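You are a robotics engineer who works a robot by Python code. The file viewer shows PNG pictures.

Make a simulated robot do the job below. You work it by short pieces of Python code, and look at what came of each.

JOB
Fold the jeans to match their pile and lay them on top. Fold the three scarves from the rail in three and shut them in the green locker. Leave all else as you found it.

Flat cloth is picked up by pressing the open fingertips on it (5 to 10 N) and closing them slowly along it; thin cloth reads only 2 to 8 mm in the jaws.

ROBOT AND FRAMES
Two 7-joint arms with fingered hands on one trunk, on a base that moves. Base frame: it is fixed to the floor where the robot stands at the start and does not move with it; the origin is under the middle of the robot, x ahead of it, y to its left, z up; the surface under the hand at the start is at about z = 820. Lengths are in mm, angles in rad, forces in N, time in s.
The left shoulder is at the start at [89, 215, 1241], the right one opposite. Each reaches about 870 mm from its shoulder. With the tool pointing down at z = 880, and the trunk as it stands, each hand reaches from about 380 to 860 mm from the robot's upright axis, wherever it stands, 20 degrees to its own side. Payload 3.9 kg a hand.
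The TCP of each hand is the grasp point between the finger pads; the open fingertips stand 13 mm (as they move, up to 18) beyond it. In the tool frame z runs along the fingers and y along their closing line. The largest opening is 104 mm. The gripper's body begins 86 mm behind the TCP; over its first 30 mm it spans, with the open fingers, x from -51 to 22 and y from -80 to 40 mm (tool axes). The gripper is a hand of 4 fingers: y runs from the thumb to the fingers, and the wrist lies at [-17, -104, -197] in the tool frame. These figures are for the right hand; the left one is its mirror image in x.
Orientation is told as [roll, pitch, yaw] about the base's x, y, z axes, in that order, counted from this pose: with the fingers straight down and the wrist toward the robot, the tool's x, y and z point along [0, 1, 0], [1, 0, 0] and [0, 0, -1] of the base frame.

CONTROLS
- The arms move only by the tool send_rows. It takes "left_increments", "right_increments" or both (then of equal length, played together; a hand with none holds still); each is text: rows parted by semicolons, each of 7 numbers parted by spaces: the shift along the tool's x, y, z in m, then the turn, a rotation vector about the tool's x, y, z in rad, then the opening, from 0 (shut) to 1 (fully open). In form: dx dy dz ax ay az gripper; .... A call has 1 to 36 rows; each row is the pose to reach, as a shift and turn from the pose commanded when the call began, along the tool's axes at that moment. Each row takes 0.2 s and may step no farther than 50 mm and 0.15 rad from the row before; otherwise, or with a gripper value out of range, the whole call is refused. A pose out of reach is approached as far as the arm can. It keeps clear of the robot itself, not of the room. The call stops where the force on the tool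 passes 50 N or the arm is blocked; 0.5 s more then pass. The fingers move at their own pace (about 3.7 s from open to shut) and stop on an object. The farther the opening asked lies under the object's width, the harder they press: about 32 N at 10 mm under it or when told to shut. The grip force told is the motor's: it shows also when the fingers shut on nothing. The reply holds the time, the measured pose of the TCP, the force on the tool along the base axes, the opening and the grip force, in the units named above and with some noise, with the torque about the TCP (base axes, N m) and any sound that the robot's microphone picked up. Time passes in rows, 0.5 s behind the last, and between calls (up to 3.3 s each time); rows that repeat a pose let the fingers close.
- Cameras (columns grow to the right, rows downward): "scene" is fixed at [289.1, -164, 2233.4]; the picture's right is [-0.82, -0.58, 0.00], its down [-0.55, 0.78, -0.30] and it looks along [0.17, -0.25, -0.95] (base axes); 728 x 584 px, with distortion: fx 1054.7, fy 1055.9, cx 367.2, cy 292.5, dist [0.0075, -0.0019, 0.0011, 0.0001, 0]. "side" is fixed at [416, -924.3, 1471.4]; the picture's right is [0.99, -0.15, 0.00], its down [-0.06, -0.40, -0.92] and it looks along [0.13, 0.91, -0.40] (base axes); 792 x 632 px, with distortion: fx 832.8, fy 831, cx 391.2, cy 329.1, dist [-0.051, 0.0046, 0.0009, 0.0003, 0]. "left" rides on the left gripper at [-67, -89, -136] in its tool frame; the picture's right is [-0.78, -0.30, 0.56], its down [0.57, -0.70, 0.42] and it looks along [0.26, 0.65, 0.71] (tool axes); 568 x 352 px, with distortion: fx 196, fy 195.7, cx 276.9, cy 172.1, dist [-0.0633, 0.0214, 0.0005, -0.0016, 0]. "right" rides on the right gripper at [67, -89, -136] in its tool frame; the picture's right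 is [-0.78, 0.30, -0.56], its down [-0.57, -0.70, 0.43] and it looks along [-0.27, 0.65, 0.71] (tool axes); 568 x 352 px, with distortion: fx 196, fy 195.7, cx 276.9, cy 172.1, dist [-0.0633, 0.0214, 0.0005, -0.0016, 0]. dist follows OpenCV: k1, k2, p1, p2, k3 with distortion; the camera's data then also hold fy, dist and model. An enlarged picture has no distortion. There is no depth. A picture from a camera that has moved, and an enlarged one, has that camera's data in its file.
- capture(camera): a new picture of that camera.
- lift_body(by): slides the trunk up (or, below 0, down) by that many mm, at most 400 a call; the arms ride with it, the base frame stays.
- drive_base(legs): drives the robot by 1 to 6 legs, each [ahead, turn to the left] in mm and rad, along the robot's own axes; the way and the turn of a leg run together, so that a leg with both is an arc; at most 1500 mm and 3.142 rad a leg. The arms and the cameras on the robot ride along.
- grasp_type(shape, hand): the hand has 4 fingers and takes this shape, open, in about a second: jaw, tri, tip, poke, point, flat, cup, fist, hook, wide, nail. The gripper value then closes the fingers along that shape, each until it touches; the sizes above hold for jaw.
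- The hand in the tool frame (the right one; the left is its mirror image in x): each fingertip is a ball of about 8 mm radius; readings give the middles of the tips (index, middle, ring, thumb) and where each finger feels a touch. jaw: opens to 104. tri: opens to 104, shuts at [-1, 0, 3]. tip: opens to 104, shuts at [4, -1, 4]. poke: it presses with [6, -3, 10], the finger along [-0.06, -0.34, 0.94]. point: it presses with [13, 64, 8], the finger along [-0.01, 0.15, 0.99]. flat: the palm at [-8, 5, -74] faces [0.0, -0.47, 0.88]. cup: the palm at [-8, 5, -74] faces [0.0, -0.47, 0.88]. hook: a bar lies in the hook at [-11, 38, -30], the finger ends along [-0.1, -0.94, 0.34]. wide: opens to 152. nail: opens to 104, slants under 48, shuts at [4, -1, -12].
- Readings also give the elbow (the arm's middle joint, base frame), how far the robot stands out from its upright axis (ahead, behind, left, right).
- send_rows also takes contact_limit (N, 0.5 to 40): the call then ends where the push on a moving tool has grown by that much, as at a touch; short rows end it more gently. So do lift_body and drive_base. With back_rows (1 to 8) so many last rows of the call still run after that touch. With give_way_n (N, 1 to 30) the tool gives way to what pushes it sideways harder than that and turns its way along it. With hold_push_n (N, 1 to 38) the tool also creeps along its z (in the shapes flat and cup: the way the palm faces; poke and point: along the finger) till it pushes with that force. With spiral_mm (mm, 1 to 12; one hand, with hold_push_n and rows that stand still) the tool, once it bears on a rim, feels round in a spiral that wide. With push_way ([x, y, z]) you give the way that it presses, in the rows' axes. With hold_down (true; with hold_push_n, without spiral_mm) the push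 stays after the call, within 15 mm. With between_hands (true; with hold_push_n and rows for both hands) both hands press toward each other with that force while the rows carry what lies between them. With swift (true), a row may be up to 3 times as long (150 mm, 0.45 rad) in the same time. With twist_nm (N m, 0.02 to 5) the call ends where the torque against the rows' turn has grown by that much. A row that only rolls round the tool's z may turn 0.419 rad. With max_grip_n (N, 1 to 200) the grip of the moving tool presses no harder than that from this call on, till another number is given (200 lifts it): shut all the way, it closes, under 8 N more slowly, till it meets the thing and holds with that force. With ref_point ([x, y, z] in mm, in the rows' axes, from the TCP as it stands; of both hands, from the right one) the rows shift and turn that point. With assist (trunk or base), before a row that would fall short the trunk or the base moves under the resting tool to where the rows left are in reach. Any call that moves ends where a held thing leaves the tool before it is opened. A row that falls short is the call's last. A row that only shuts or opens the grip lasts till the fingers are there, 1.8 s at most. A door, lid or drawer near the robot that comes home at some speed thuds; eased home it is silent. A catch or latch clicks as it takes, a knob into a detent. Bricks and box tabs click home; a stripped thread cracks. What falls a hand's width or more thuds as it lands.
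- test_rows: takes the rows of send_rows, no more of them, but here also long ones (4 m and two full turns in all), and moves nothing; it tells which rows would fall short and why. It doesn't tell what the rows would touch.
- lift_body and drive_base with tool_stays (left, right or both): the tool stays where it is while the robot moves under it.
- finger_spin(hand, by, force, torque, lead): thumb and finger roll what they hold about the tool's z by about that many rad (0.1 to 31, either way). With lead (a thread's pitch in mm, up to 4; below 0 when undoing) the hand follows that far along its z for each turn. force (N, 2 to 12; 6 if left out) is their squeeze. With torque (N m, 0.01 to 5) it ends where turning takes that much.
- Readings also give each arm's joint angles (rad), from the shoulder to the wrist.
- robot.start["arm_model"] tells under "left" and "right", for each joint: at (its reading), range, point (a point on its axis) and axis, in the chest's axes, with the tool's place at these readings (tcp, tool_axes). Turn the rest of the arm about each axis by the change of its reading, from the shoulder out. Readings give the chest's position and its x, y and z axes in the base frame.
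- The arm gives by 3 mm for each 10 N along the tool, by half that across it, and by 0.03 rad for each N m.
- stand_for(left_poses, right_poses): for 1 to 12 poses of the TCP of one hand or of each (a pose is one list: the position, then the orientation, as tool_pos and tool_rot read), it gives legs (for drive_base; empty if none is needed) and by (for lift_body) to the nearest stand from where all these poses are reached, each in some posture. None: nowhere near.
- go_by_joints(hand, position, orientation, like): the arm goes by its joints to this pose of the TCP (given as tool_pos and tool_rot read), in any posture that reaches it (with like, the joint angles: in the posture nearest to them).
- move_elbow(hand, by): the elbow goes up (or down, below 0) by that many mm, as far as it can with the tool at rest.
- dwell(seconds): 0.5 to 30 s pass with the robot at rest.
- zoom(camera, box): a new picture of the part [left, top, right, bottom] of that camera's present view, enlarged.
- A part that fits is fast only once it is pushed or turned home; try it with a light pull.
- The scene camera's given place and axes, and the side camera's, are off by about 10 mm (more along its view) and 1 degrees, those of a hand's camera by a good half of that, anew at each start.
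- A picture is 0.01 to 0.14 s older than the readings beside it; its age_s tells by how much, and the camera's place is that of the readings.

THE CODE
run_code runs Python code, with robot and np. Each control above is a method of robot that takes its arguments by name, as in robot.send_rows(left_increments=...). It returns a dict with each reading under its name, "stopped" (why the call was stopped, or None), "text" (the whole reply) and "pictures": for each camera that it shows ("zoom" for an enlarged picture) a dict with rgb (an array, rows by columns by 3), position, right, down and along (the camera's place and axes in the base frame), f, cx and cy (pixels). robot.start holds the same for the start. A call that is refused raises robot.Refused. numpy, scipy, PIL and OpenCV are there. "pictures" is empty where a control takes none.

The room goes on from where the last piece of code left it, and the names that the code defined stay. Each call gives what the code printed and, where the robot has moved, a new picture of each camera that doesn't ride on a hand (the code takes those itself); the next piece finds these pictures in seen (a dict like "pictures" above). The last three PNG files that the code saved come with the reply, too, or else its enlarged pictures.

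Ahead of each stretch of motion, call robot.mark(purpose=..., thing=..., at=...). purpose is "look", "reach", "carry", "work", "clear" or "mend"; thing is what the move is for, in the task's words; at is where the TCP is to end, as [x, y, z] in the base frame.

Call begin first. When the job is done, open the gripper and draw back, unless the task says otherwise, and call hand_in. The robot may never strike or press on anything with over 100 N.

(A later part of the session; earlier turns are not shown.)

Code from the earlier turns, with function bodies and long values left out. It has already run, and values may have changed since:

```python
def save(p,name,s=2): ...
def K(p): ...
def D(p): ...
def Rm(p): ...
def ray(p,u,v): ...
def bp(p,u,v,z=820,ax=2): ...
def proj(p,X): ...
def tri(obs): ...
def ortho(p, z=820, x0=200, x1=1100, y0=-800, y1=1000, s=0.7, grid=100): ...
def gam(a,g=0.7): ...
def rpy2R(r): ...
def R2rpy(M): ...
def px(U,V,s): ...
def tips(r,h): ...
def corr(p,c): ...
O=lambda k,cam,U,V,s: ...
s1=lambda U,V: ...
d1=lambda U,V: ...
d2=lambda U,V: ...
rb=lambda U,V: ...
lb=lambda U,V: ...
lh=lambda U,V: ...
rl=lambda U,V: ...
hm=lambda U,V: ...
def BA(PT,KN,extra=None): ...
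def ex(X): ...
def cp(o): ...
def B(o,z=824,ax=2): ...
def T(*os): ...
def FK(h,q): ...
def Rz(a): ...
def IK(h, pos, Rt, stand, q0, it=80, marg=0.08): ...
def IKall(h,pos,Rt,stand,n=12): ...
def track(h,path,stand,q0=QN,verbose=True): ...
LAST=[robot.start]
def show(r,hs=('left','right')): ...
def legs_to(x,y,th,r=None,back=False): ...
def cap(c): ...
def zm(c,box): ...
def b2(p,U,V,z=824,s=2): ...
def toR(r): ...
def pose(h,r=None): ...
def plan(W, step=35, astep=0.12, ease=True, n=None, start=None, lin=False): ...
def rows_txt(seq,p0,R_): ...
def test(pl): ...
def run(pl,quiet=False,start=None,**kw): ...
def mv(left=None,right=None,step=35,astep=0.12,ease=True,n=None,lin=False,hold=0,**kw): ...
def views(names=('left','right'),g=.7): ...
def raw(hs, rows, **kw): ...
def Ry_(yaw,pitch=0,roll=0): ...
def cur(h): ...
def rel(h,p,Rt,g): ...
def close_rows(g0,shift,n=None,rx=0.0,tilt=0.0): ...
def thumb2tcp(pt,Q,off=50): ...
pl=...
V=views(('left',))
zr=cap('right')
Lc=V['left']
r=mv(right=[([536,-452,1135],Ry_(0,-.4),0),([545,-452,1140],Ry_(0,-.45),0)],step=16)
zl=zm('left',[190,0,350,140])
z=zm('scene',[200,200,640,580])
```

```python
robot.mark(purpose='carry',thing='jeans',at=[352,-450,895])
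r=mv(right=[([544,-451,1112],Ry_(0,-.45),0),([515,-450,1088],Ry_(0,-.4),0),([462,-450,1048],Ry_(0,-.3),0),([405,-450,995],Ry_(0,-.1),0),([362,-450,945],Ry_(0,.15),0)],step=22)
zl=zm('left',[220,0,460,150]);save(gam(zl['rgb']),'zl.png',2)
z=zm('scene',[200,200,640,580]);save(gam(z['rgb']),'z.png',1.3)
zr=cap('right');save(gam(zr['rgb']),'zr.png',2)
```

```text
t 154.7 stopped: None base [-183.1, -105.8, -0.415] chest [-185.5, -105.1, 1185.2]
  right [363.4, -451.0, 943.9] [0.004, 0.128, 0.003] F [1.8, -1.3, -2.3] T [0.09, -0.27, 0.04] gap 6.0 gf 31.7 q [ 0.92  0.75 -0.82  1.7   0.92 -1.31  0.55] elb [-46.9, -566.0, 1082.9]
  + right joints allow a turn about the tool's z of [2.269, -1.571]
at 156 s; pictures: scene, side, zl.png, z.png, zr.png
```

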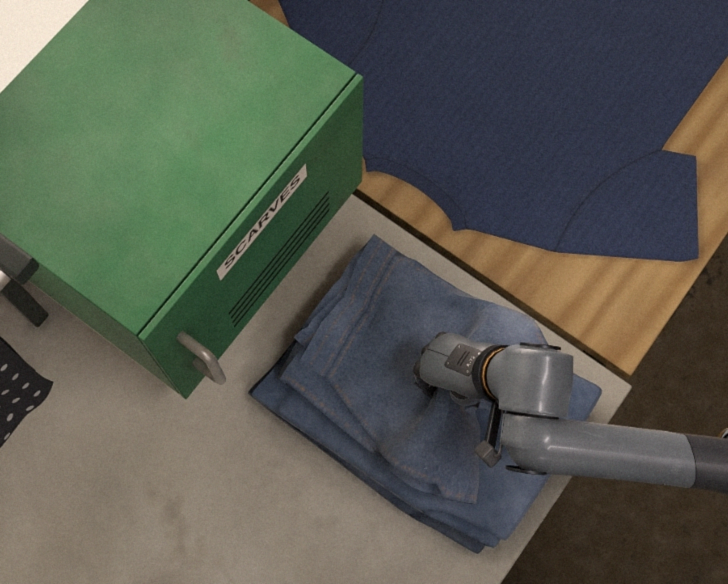

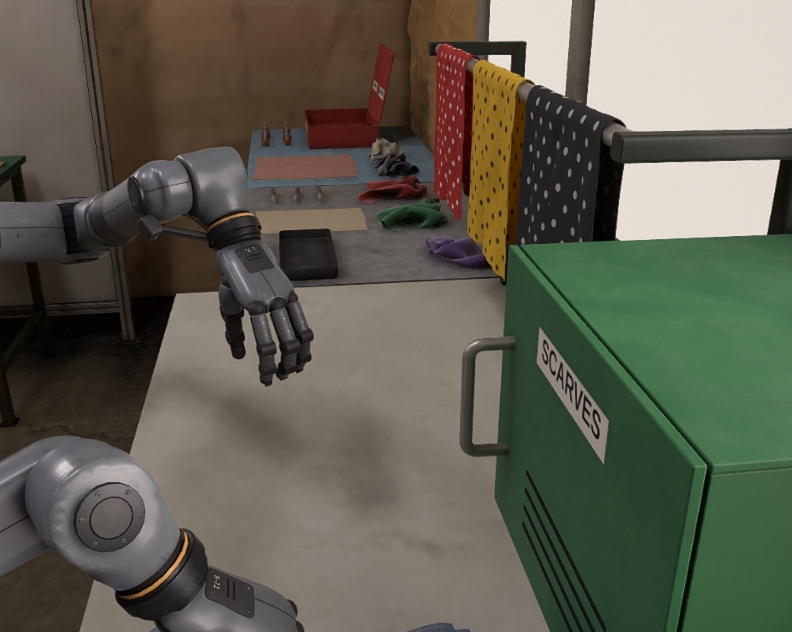

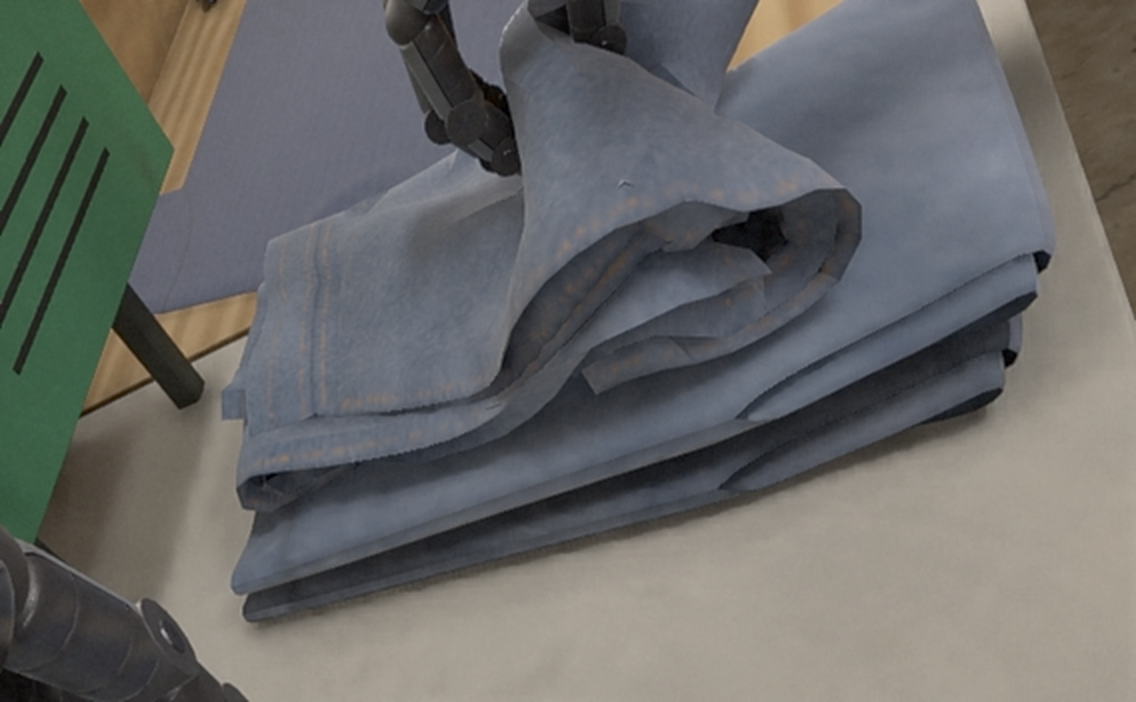

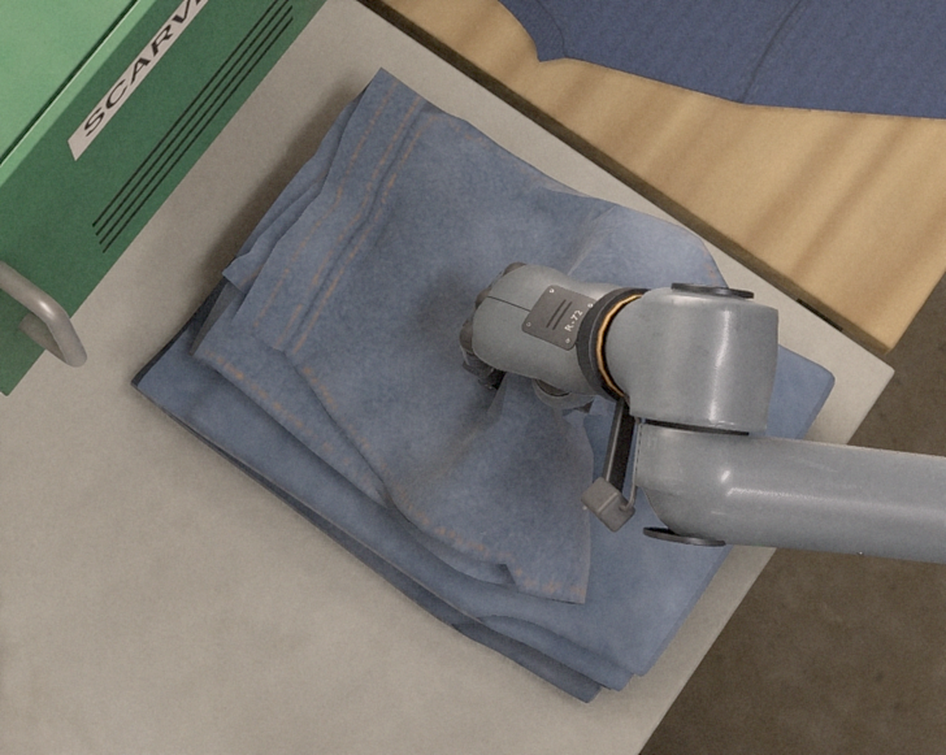

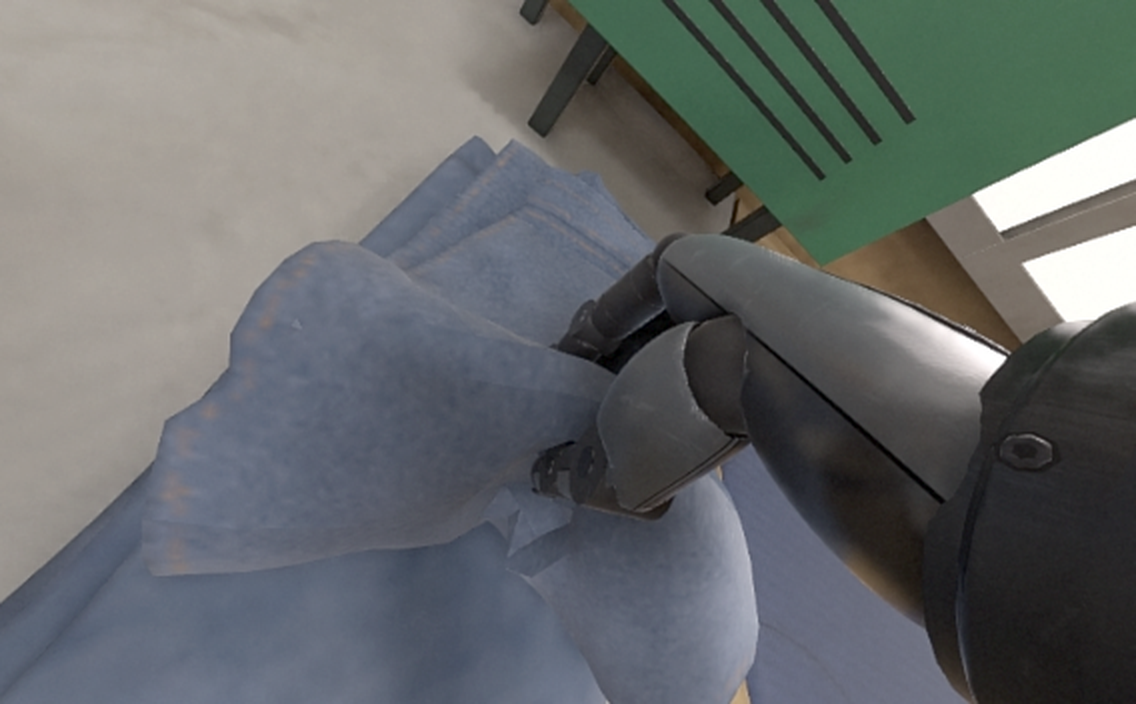

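```python
r=mv(right=[([356,-448,915],Ry_(0,.08),0),([354,-447,902],Ry_(0,0.0),0)],step=14)
r=raw(('right',),[[0,0,.003,0,0,0,0]]*5,hold_push_n=5)
```

```text
t 161.1 stopped: None base [-183.1, -105.7, -0.415] chest [-187.7, -103.6, 1185.7]
  right [353.5, -445.9, 914.5] [-0.007, -0.009, 0.0] F [1.3, -1.0, 15.6] T [-0.07, -0.1, -0.04] gap 6.2 gf 32.6 q [ 0.77  0.79 -0.83  1.81  0.73 -1.15  0.62] elb [-80.9, -571.1, 1056.9]
  + right joints allow a turn about the tool's z of [2.618, -1.92]
t 162.7 stopped: None base [-183.1, -105.8, -0.413] chest [-185.8, -104.6, 1185.4]
  right [353.8, -446.5, 918.5] [-0.004, 0.0, 0.0] F [2.9, -1.4, 4.3] T [0.01, -0.17, 0.0] gap 6.0 gf 31.8 q [ 0.78  0.79 -0.83  1.82  0.75 -1.17  0.61] elb [-80.1, -571.9, 1059.1]
  + left_mean force [0.03, 0.1, -0.15]
  + right_mean force [2.49, -1.51, 7.26]
  + right joints allow a turn about the tool's z of [1.396, -1.92]
at 163 s; pictures: scene, side
```

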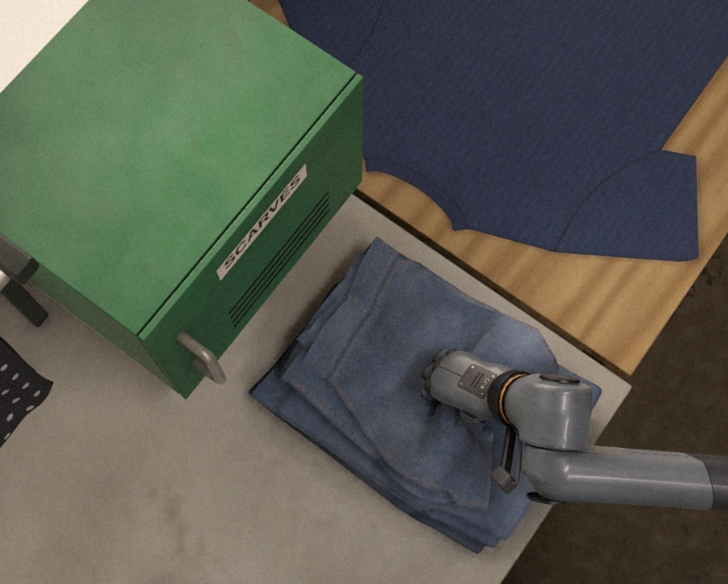

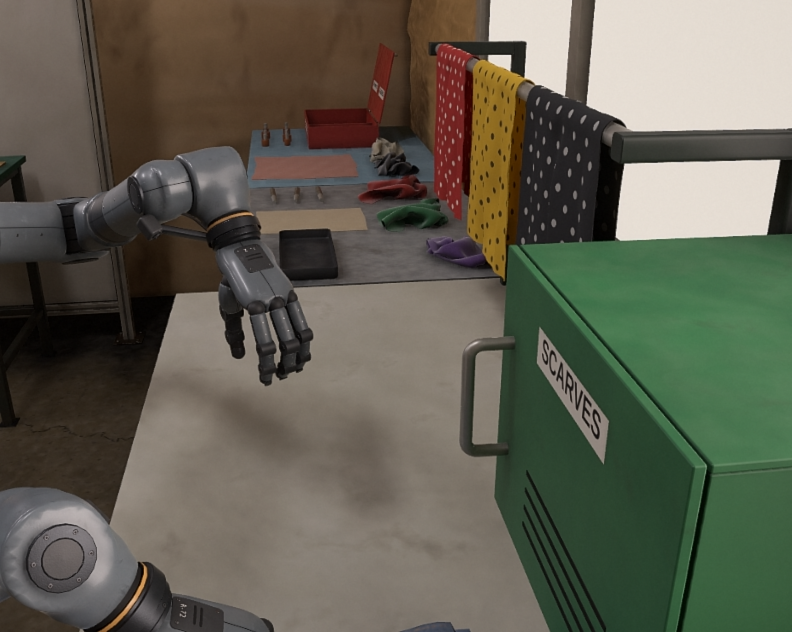

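```python
zl=zm('left',[260,0,460,130]);save(gam(zl['rgb']),'zl.png',2)
zr=cap('right');save(gam(zr['rgb']),'zr.png',2)
print(LAST[0]['right_fingertips'])
```

```text
[[7.8, 11.6, 3.7], [-11.1, 15.5, 6.9], [-30.8, 18.8, 0.4], [-9.0, -19.8, 3.8]]
at 164 s; pictures: zl.png, zr.png
```

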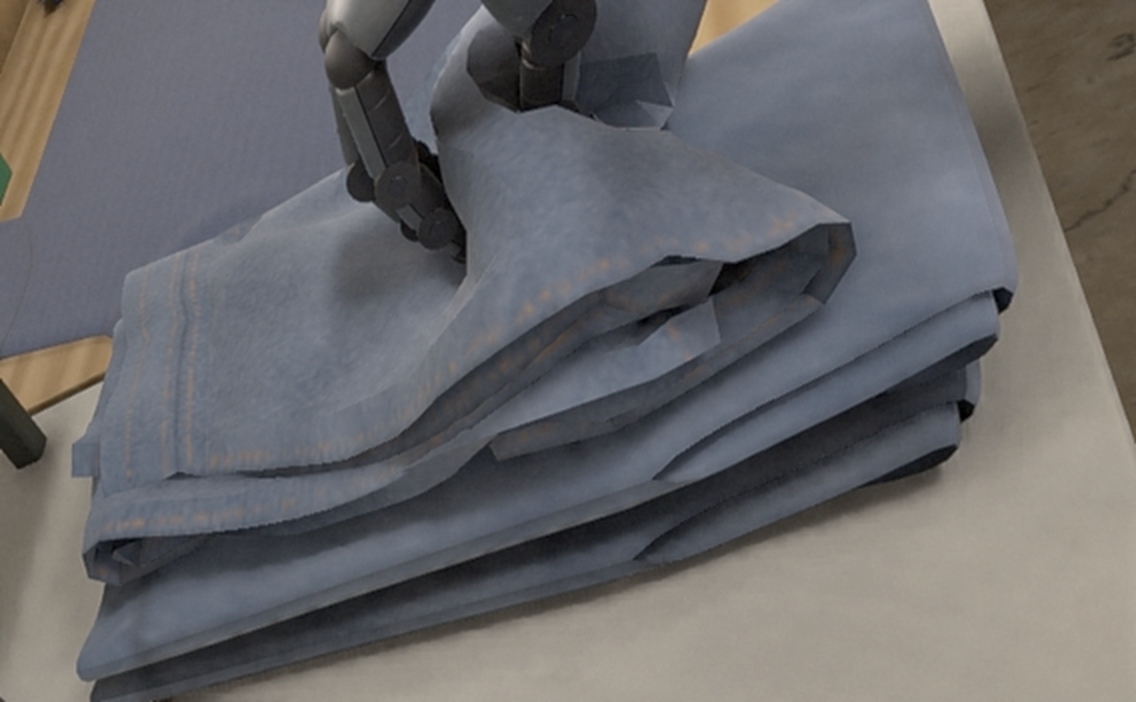

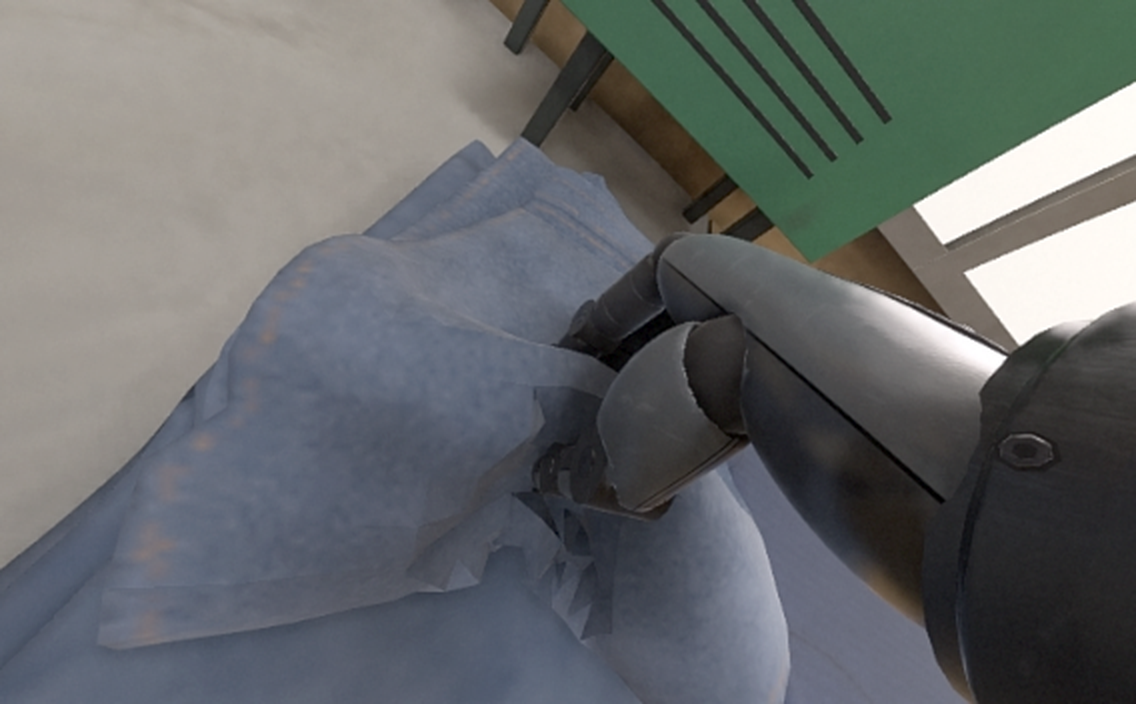

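```python
robot.mark(purpose='work',thing='jeans',at=[312,-447,905])
n=18;rows=[]
for i in range(1,n+3):
    f=min(1,i/n);fs=min(1,max(0,(i-2)/n))
    rows.append([0,-.042*fs,0,0,0,0,.15+.85*f])
r=raw(('right',),rows,hold_push_n=4)
zl=zm('left',[260,0,460,130]);save(gam(zl['rgb']),'zl.png',2)
zr=cap('right');save(gam(zr['rgb']),'zr.png',2)
```

```text
t 169.4 stopped: None base [-183.1, -105.8, -0.413] chest [-185.6, -104.5, 1185.5]
  right [311.2, -446.4, 919.0] [-0.001, 0.009, -0.002] F [3.4, -0.6, 2.1] T [0.08, -0.1, 0.0] gap 101.0 gf 0.0 q [ 0.68  0.88 -0.78  1.99  0.74 -1.2   0.65] elb [-114.9, -585.0, 1057.0]
  + right joints allow a turn about the tool's z of [2.269, -3.491]
at 170 s; pictures: scene, side, zl.png, zr.png
```

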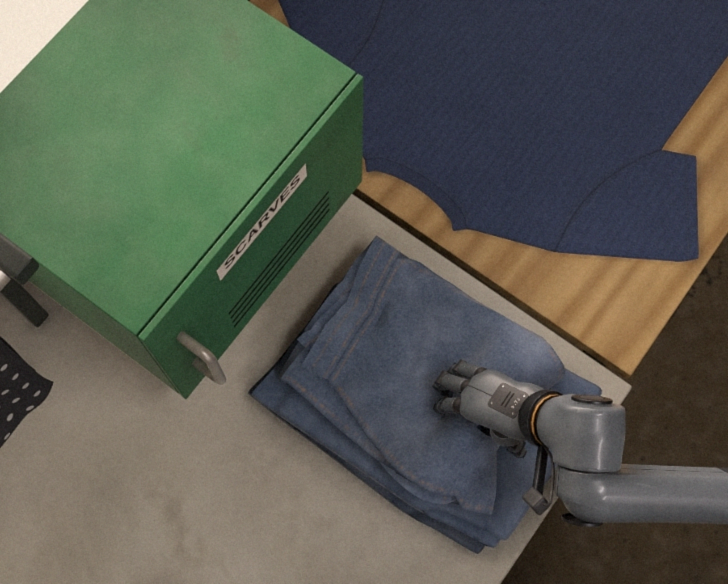

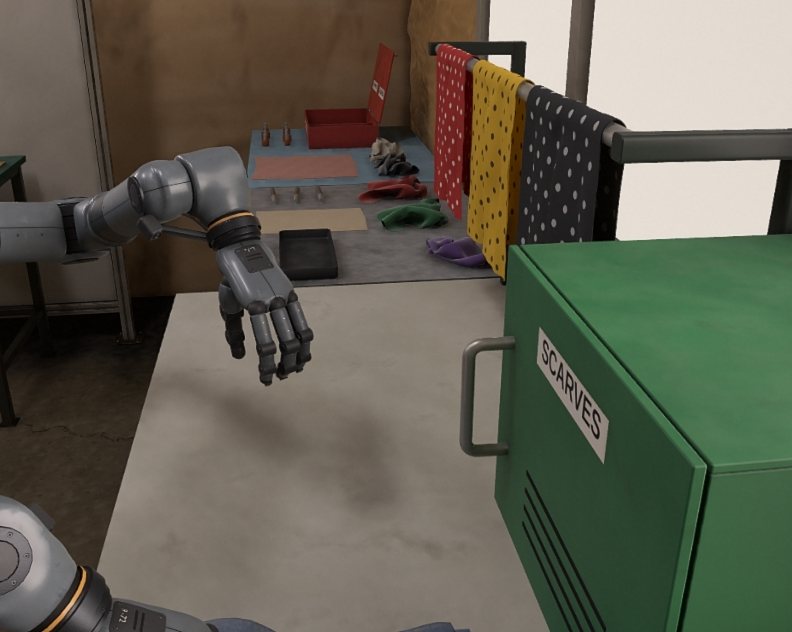

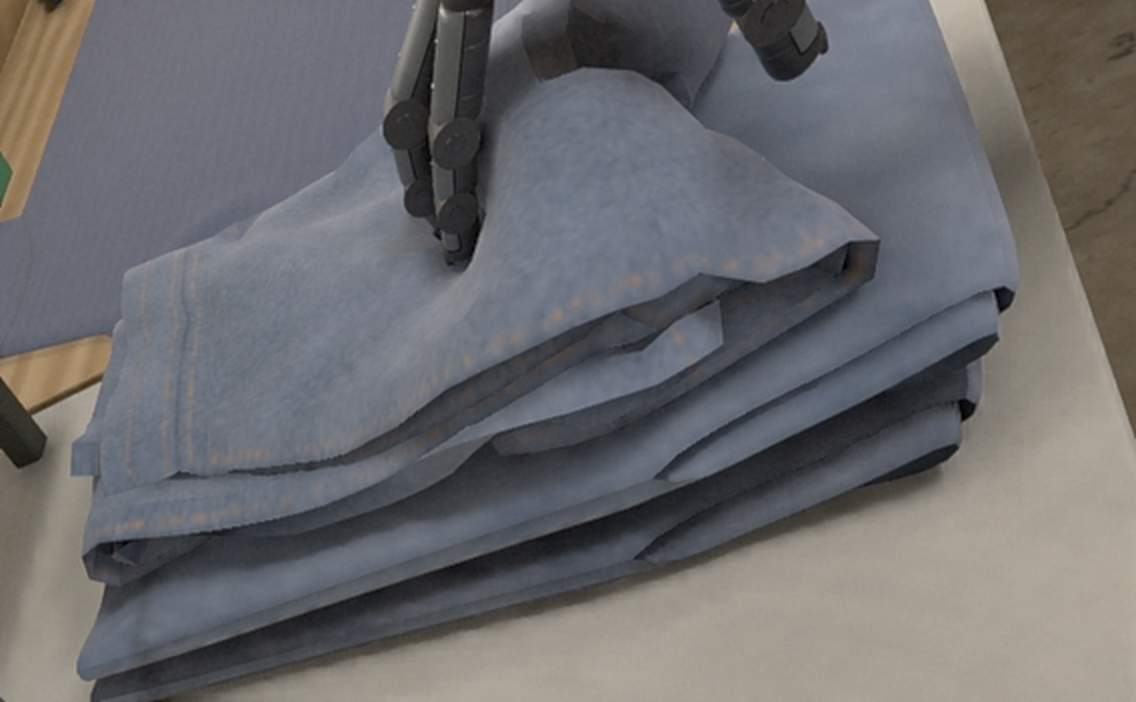

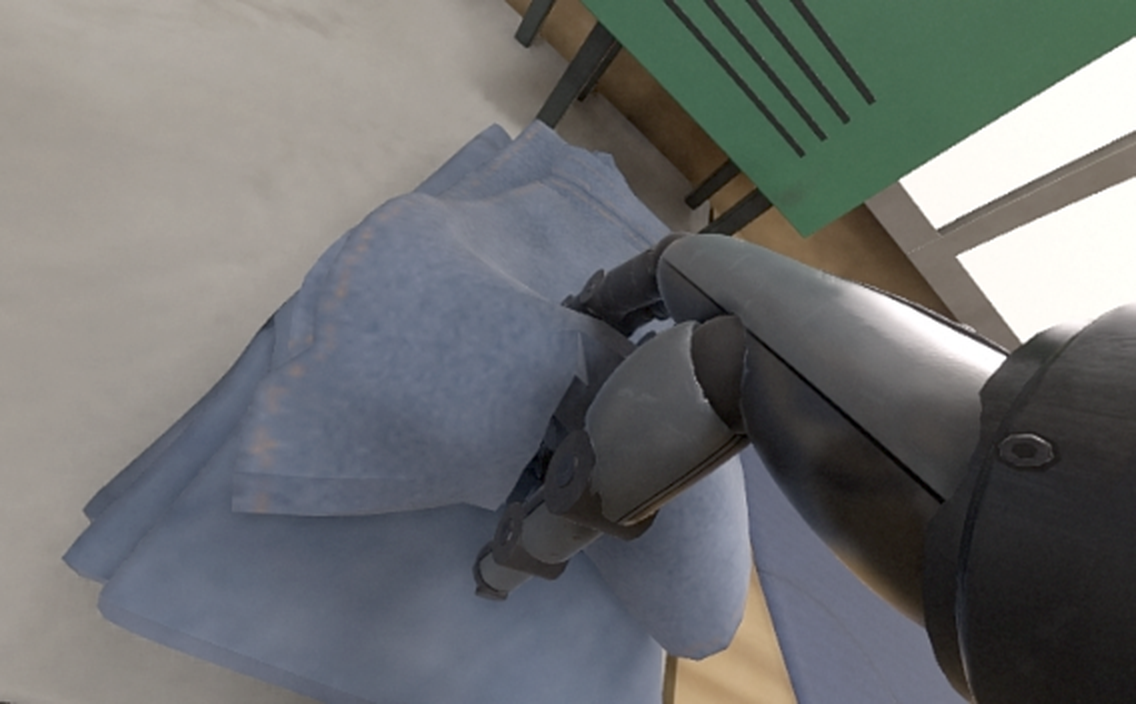

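```python
robot.mark(purpose='mend',thing='jeans',at=[262,-447,975])
r=mv(right=[([315,-447,955],Ry_(0,0),.6),([270,-447,985],Ry_(0,-.2),.6)],step=22)
zl=zm('left',[260,0,460,130]);save(gam(zl['rgb']),'zl.png',2)
zr=cap('right');save(gam(zr['rgb']),'zr.png',2)
z=zm('scene',[200,200,640,580]);save(gam(z['rgb']),'z.png',1.3)
```

```text
t 172.6 stopped: None base [-183.1, -105.7, -0.415] chest [-186.0, -104.7, 1185.5]
  right [269.4, -447.2, 983.3] [-0.002, -0.19, 0.002] F [0.2, 0.0, 0.3] T [0.0, 0.04, 0.01] gap 63.4 gf 0.0 q [ 0.49  1.05 -0.61  2.28  0.65 -1.13  0.73] elb [-179.0, -603.1, 1066.0]
  + right joints allow a turn about the tool's z of [1.222, -3.84]
at 173 s; pictures: scene, side, zl.png, zr.png, z.png
```

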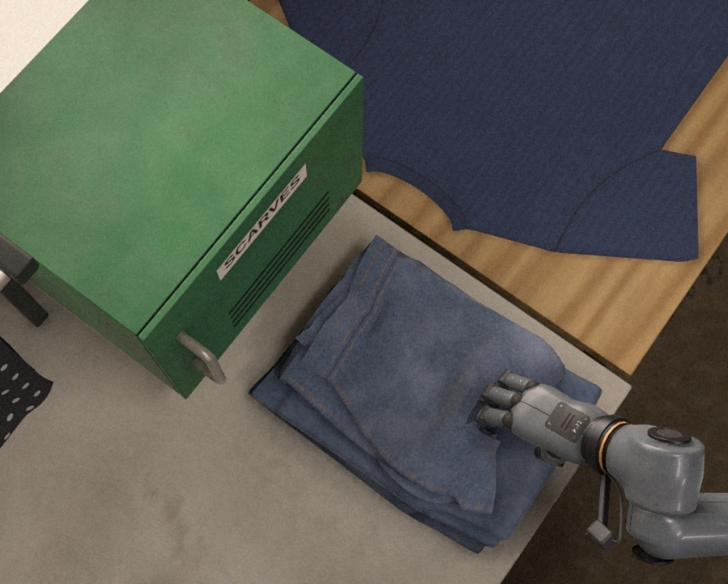

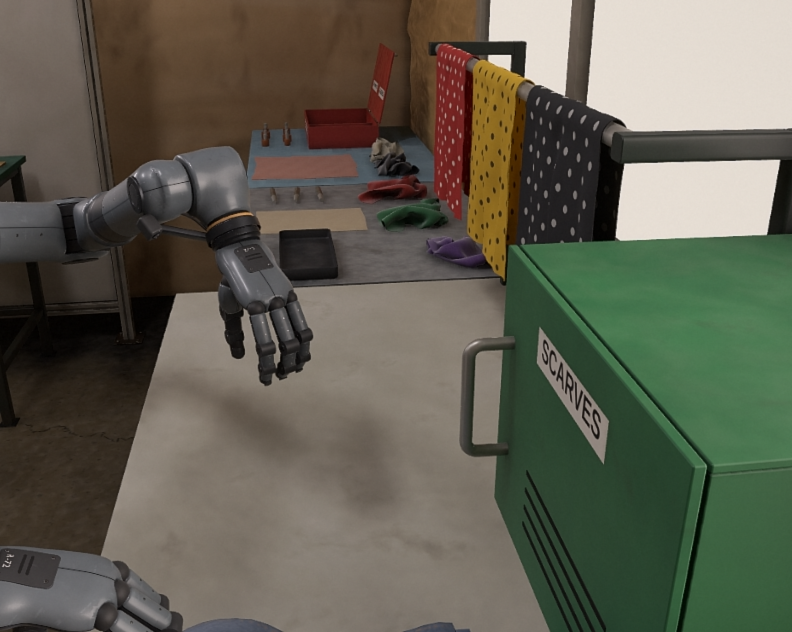

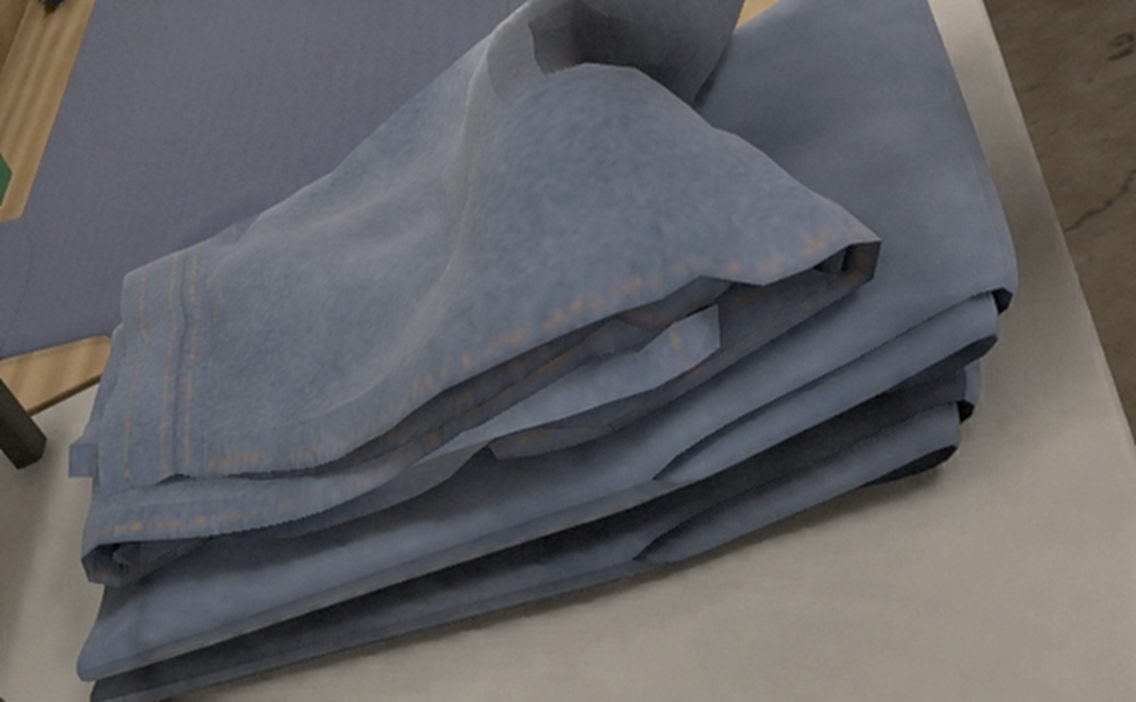

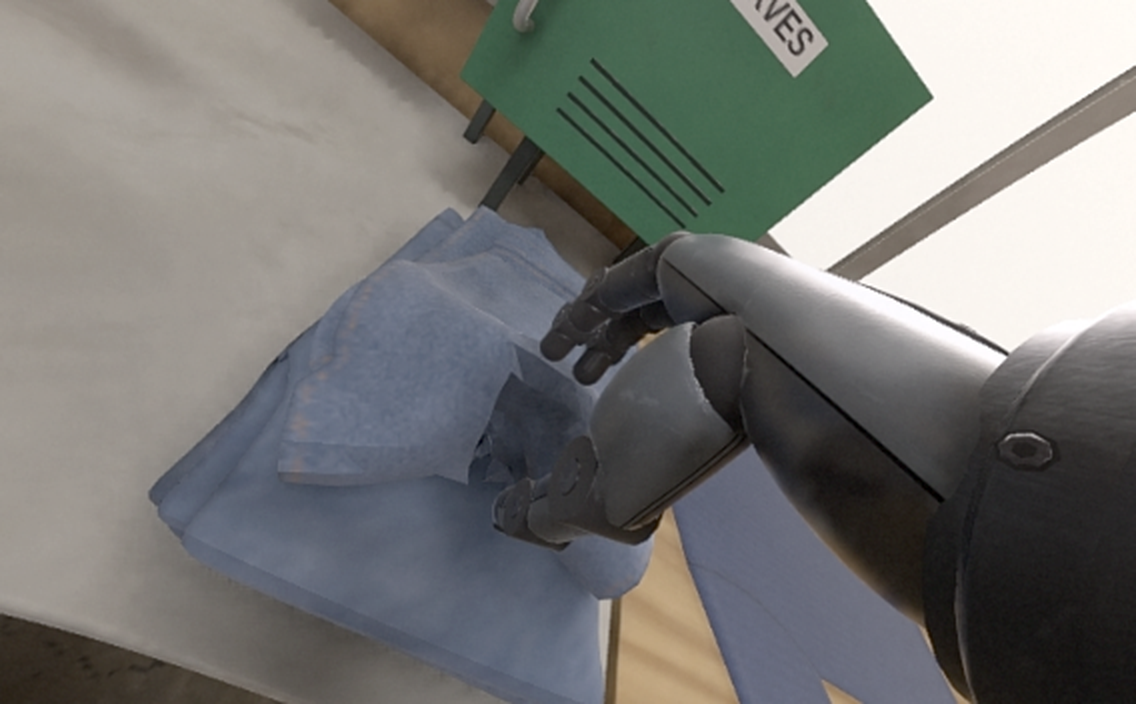

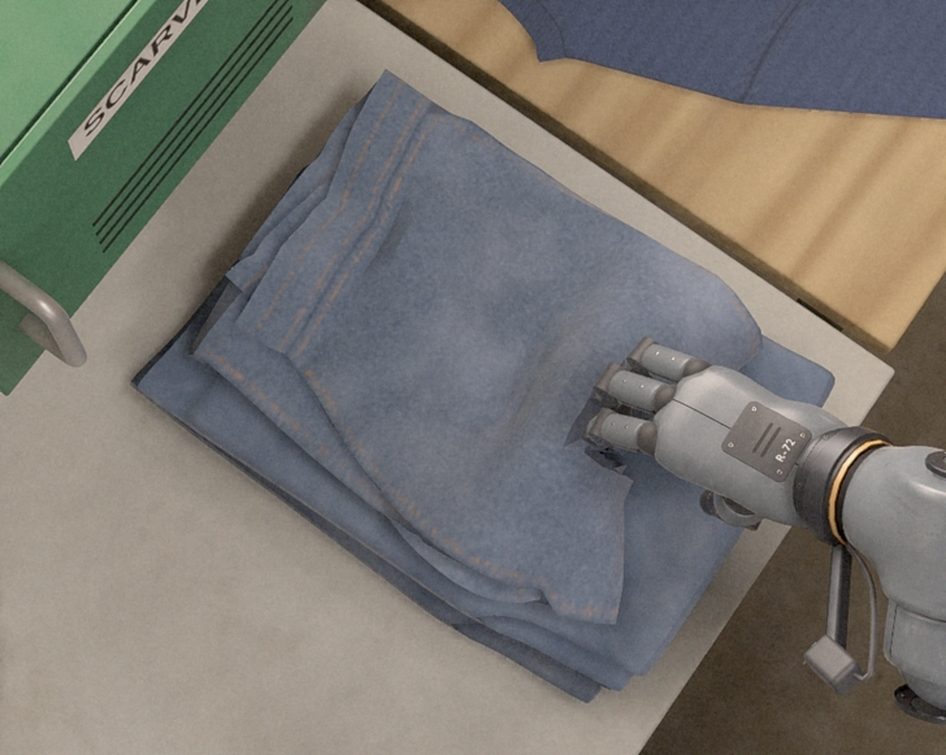

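```python
zr2=zm('right',[130,140,340,310]);save(gam(zr2['rgb'],.55),'zr2.png',2)
z2=zm('scene',[440,330,600,520]);save(gam(z2['rgb'],.55),'z2.png',1.5)
print('left corner',tri([(zr,*px(279,462,2)),(z,*px(618,622,1.3)),(zl,*px(880,243,2))]))
print('notch lip',tri([(zr,*px(470,483,2)),(z,*px(630,478,1.3))]))
print('notch',tri([(zr,*px(487,448,2)),(z,*px(600,452,1.3))]))
print('ridge',tri([(zr,*px(512,372,2)),(z,*px(578,440,1.3))]),tri([(zr,*px(515,345,2)),(z,*px(565,444,1.3))]))
print('right corner',tri([(zr,*px(603,598,2)),(z,*px(758,350,1.3))]))
print('pile near-left top',tri([(zr,*px(183,538,2)),(z,*px(650,672,1.3)),(zl,*px(1016,285,2))]))
print('tail left',tri([(zr,*px(482,207,2)),(z,*px(193,355,1.3)),(zl,*px(83,555,2))]))
print('pile far-left top',tri([(zr,*px(451,209,2)),(z,*px(138,385,1.3)),(zl,*px(78,668,2))]))
```

```text
left corner (array([ 241.1, -361.3,  885.5]), [1.8, 3.0, 1.6])
notch lip (array([ 281.3, -448. ,  888.4]), [5.4, 5.4])
notch (array([ 306.6, -449.6,  891.7]), [5.0, 5.0])
ridge (array([ 321.9, -432.6,  945.5]), [1.4, 1.4]) (array([ 326.7, -423.3,  959.5]), [1.8, 1.8])
right corner (array([ 258.2, -565. ,  885.5]), [2.9, 2.9])
pile near-left top (array([ 206.2, -349.8,  859.4]), [2.0, 3.7, 2.6])
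tail left (array([ 558.8, -346.7,  898.5]), [4.1, 4.6, 1.5])
pile far-left top (array([ 585.2, -315.7,  858. ]), [5.2, 5.7, 1.9])
at 173 s; pictures: zr2.png, z2.png
```

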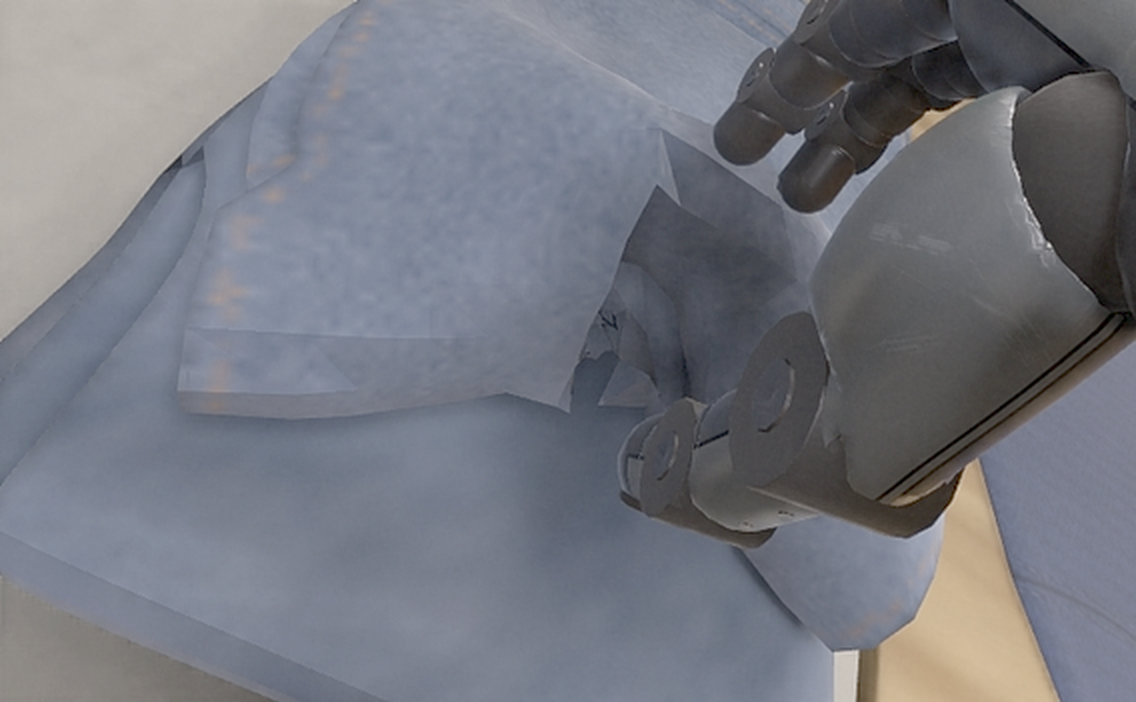

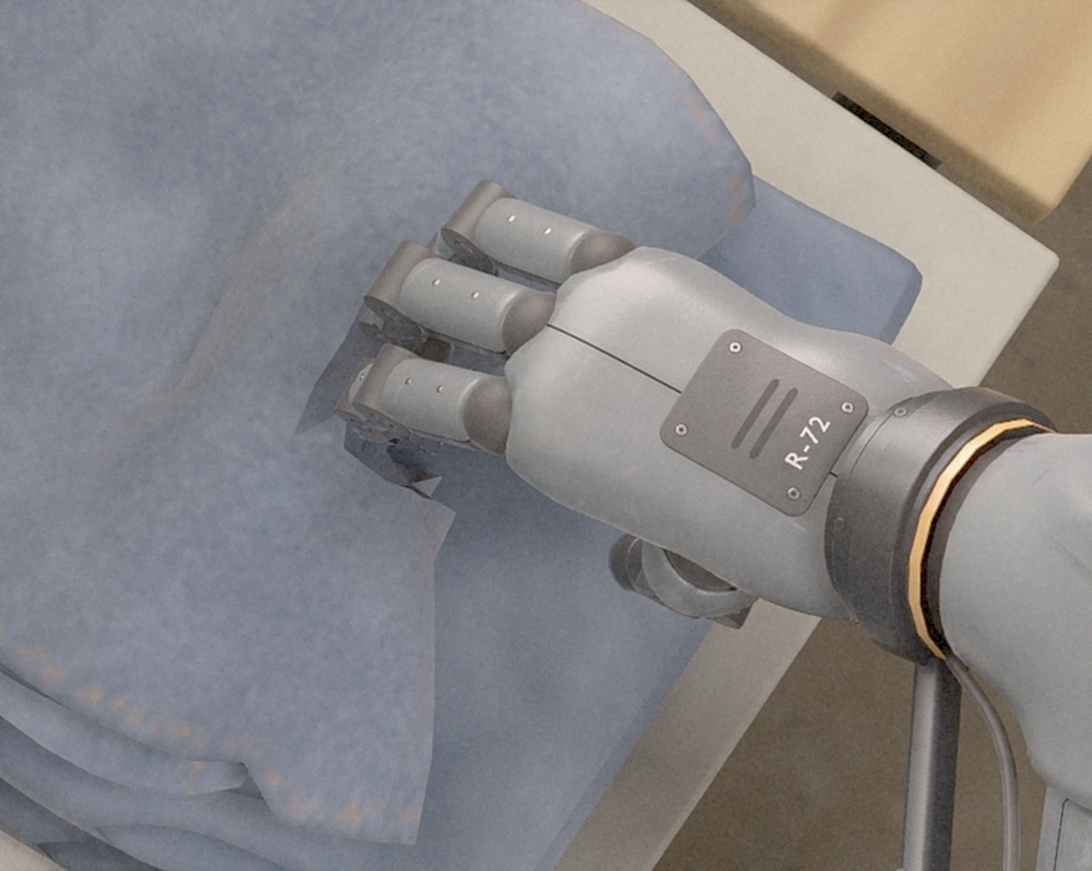

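```python
robot.mark(purpose='mend',thing='jeans',at=[280,-537,890])
pl=plan({'left':[([320,-250,1000],Ry_(-.8),.08),([268,-385,945],Ry_(-.65),.08)],'right':[([272,-510,975],Ry_(.25,-.1),.08),([282,-537,948],Ry_(.45),.08)]},step=35)
t=test(pl)
```

```text
TEST 13 every row is in reach
left fingertips at the last pose, as now bent (base frame): [[293.0, -416.0, 941.0], [305.0, -400.0, 942.0], [319.0, -382.0, 944.0], [236.0, -361.0, 942.0]]
right fingertips at the last pose, as now bent (base frame): [[314.0, -511.0, 944.0], [323.0, -530.0, 944.0], [332.0, -550.0, 948.0], [247.0, -555.0, 945.0]]
at 173 s; pictures: scene, side
```

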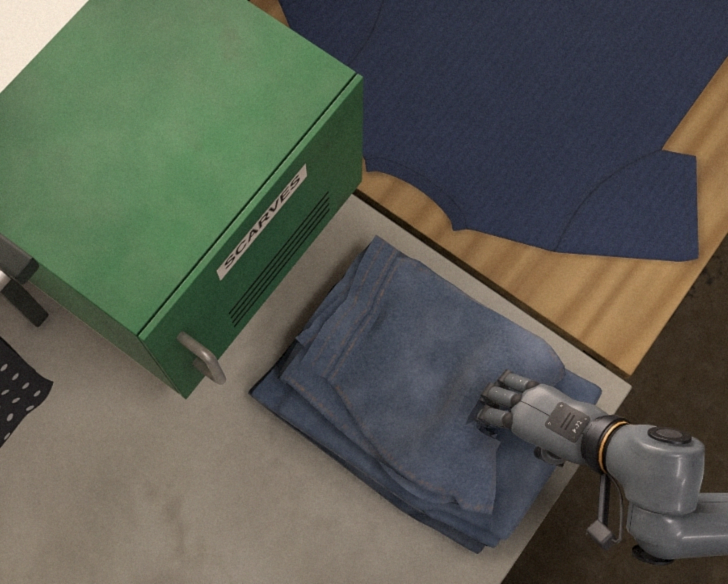

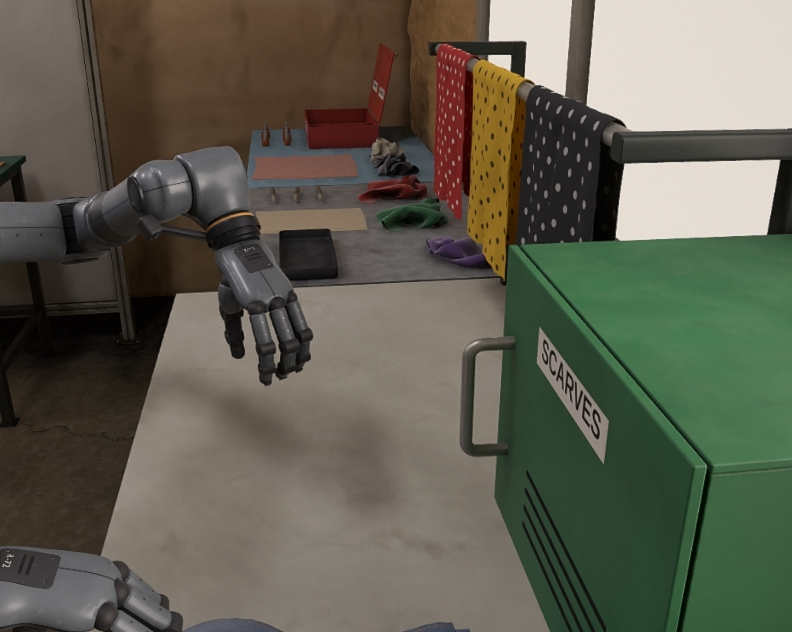

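```python
r=run(pl)
r=raw(('left','right'),[[0,0,.015,0,0,0,.08],[0,0,.03,0,0,0,.08],[0,0,.042,0,0,0,.08]]+[[0,0,.042,0,0,0,.08]]*7,hold_push_n=6)
V=views()
z=zm('scene',[200,200,640,580]);save(gam(z['rgb']),'z.png',1.3)
```

```text
t 175.7 stopped: None base [-183.1, -105.7, -0.415] chest [-186.0, -104.9, 1185.5]
  left [267.7, -384.9, 944.8] [0.002, 0.002, -0.651] F [0.1, 0.2, -0.3] T [-0.04, -0.01, -0.03] gap 8.6 gf 0.1 q [ 0.93  0.46 -1.07  1.95  0.46 -1.57  1.18] elb [229.0, 26.0, 1045.1]
  right [283.3, -536.5, 948.0] [-0.002, -0.009, 0.45] F [-0.1, -0.1, 0.1] T [0.0, 0.0, 0.0] gap 7.7 gf 0.1 q [ 0.67  1.1  -0.59  1.86  1.38 -1.09 -0.16] elb [-155.0, -614.0, 1102.0]
  + left joints allow a turn about the tool's z of [3.665, -0.698]
  + right joints allow a turn about the tool's z of [1.396, -2.793]
t 178.2 stopped: None base [-183.1, -105.7, -0.415] chest [-187.4, -104.1, 1185.3]
  left [266.8, -384.6, 904.1] [0.002, -0.004, -0.653] F [-1.5, 0.1, 5.6] T [0.03, -0.15, -0.02] gap 7.4 gf 0.0 q [ 0.87  0.45 -1.13  1.9   0.39 -1.48  1.2 ] elb [220.0, 33.0, 1030.1]
  right [283.1, -535.9, 906.3] [-0.007, -0.012, 0.452] F [0.2, 0.0, 5.1] T [0.01, 0.0, 0.04] gap 9.1 gf 0.0 q [ 0.62  1.06 -0.63  1.83  1.33 -1.02 -0.19] elb [-157.2, -609.0, 1085.2]
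  + left_mean force [-0.76, -0.25, 4.35]
  + right_mean force [0.07, 0.27, 5.33]
  + left joints allow a turn about the tool's z of [3.665, -0.873]
  + right joints allow a turn about the tool's z of [1.396, -2.793]
at 180 s; pictures: scene, side, left.png, right.png, z.png
```

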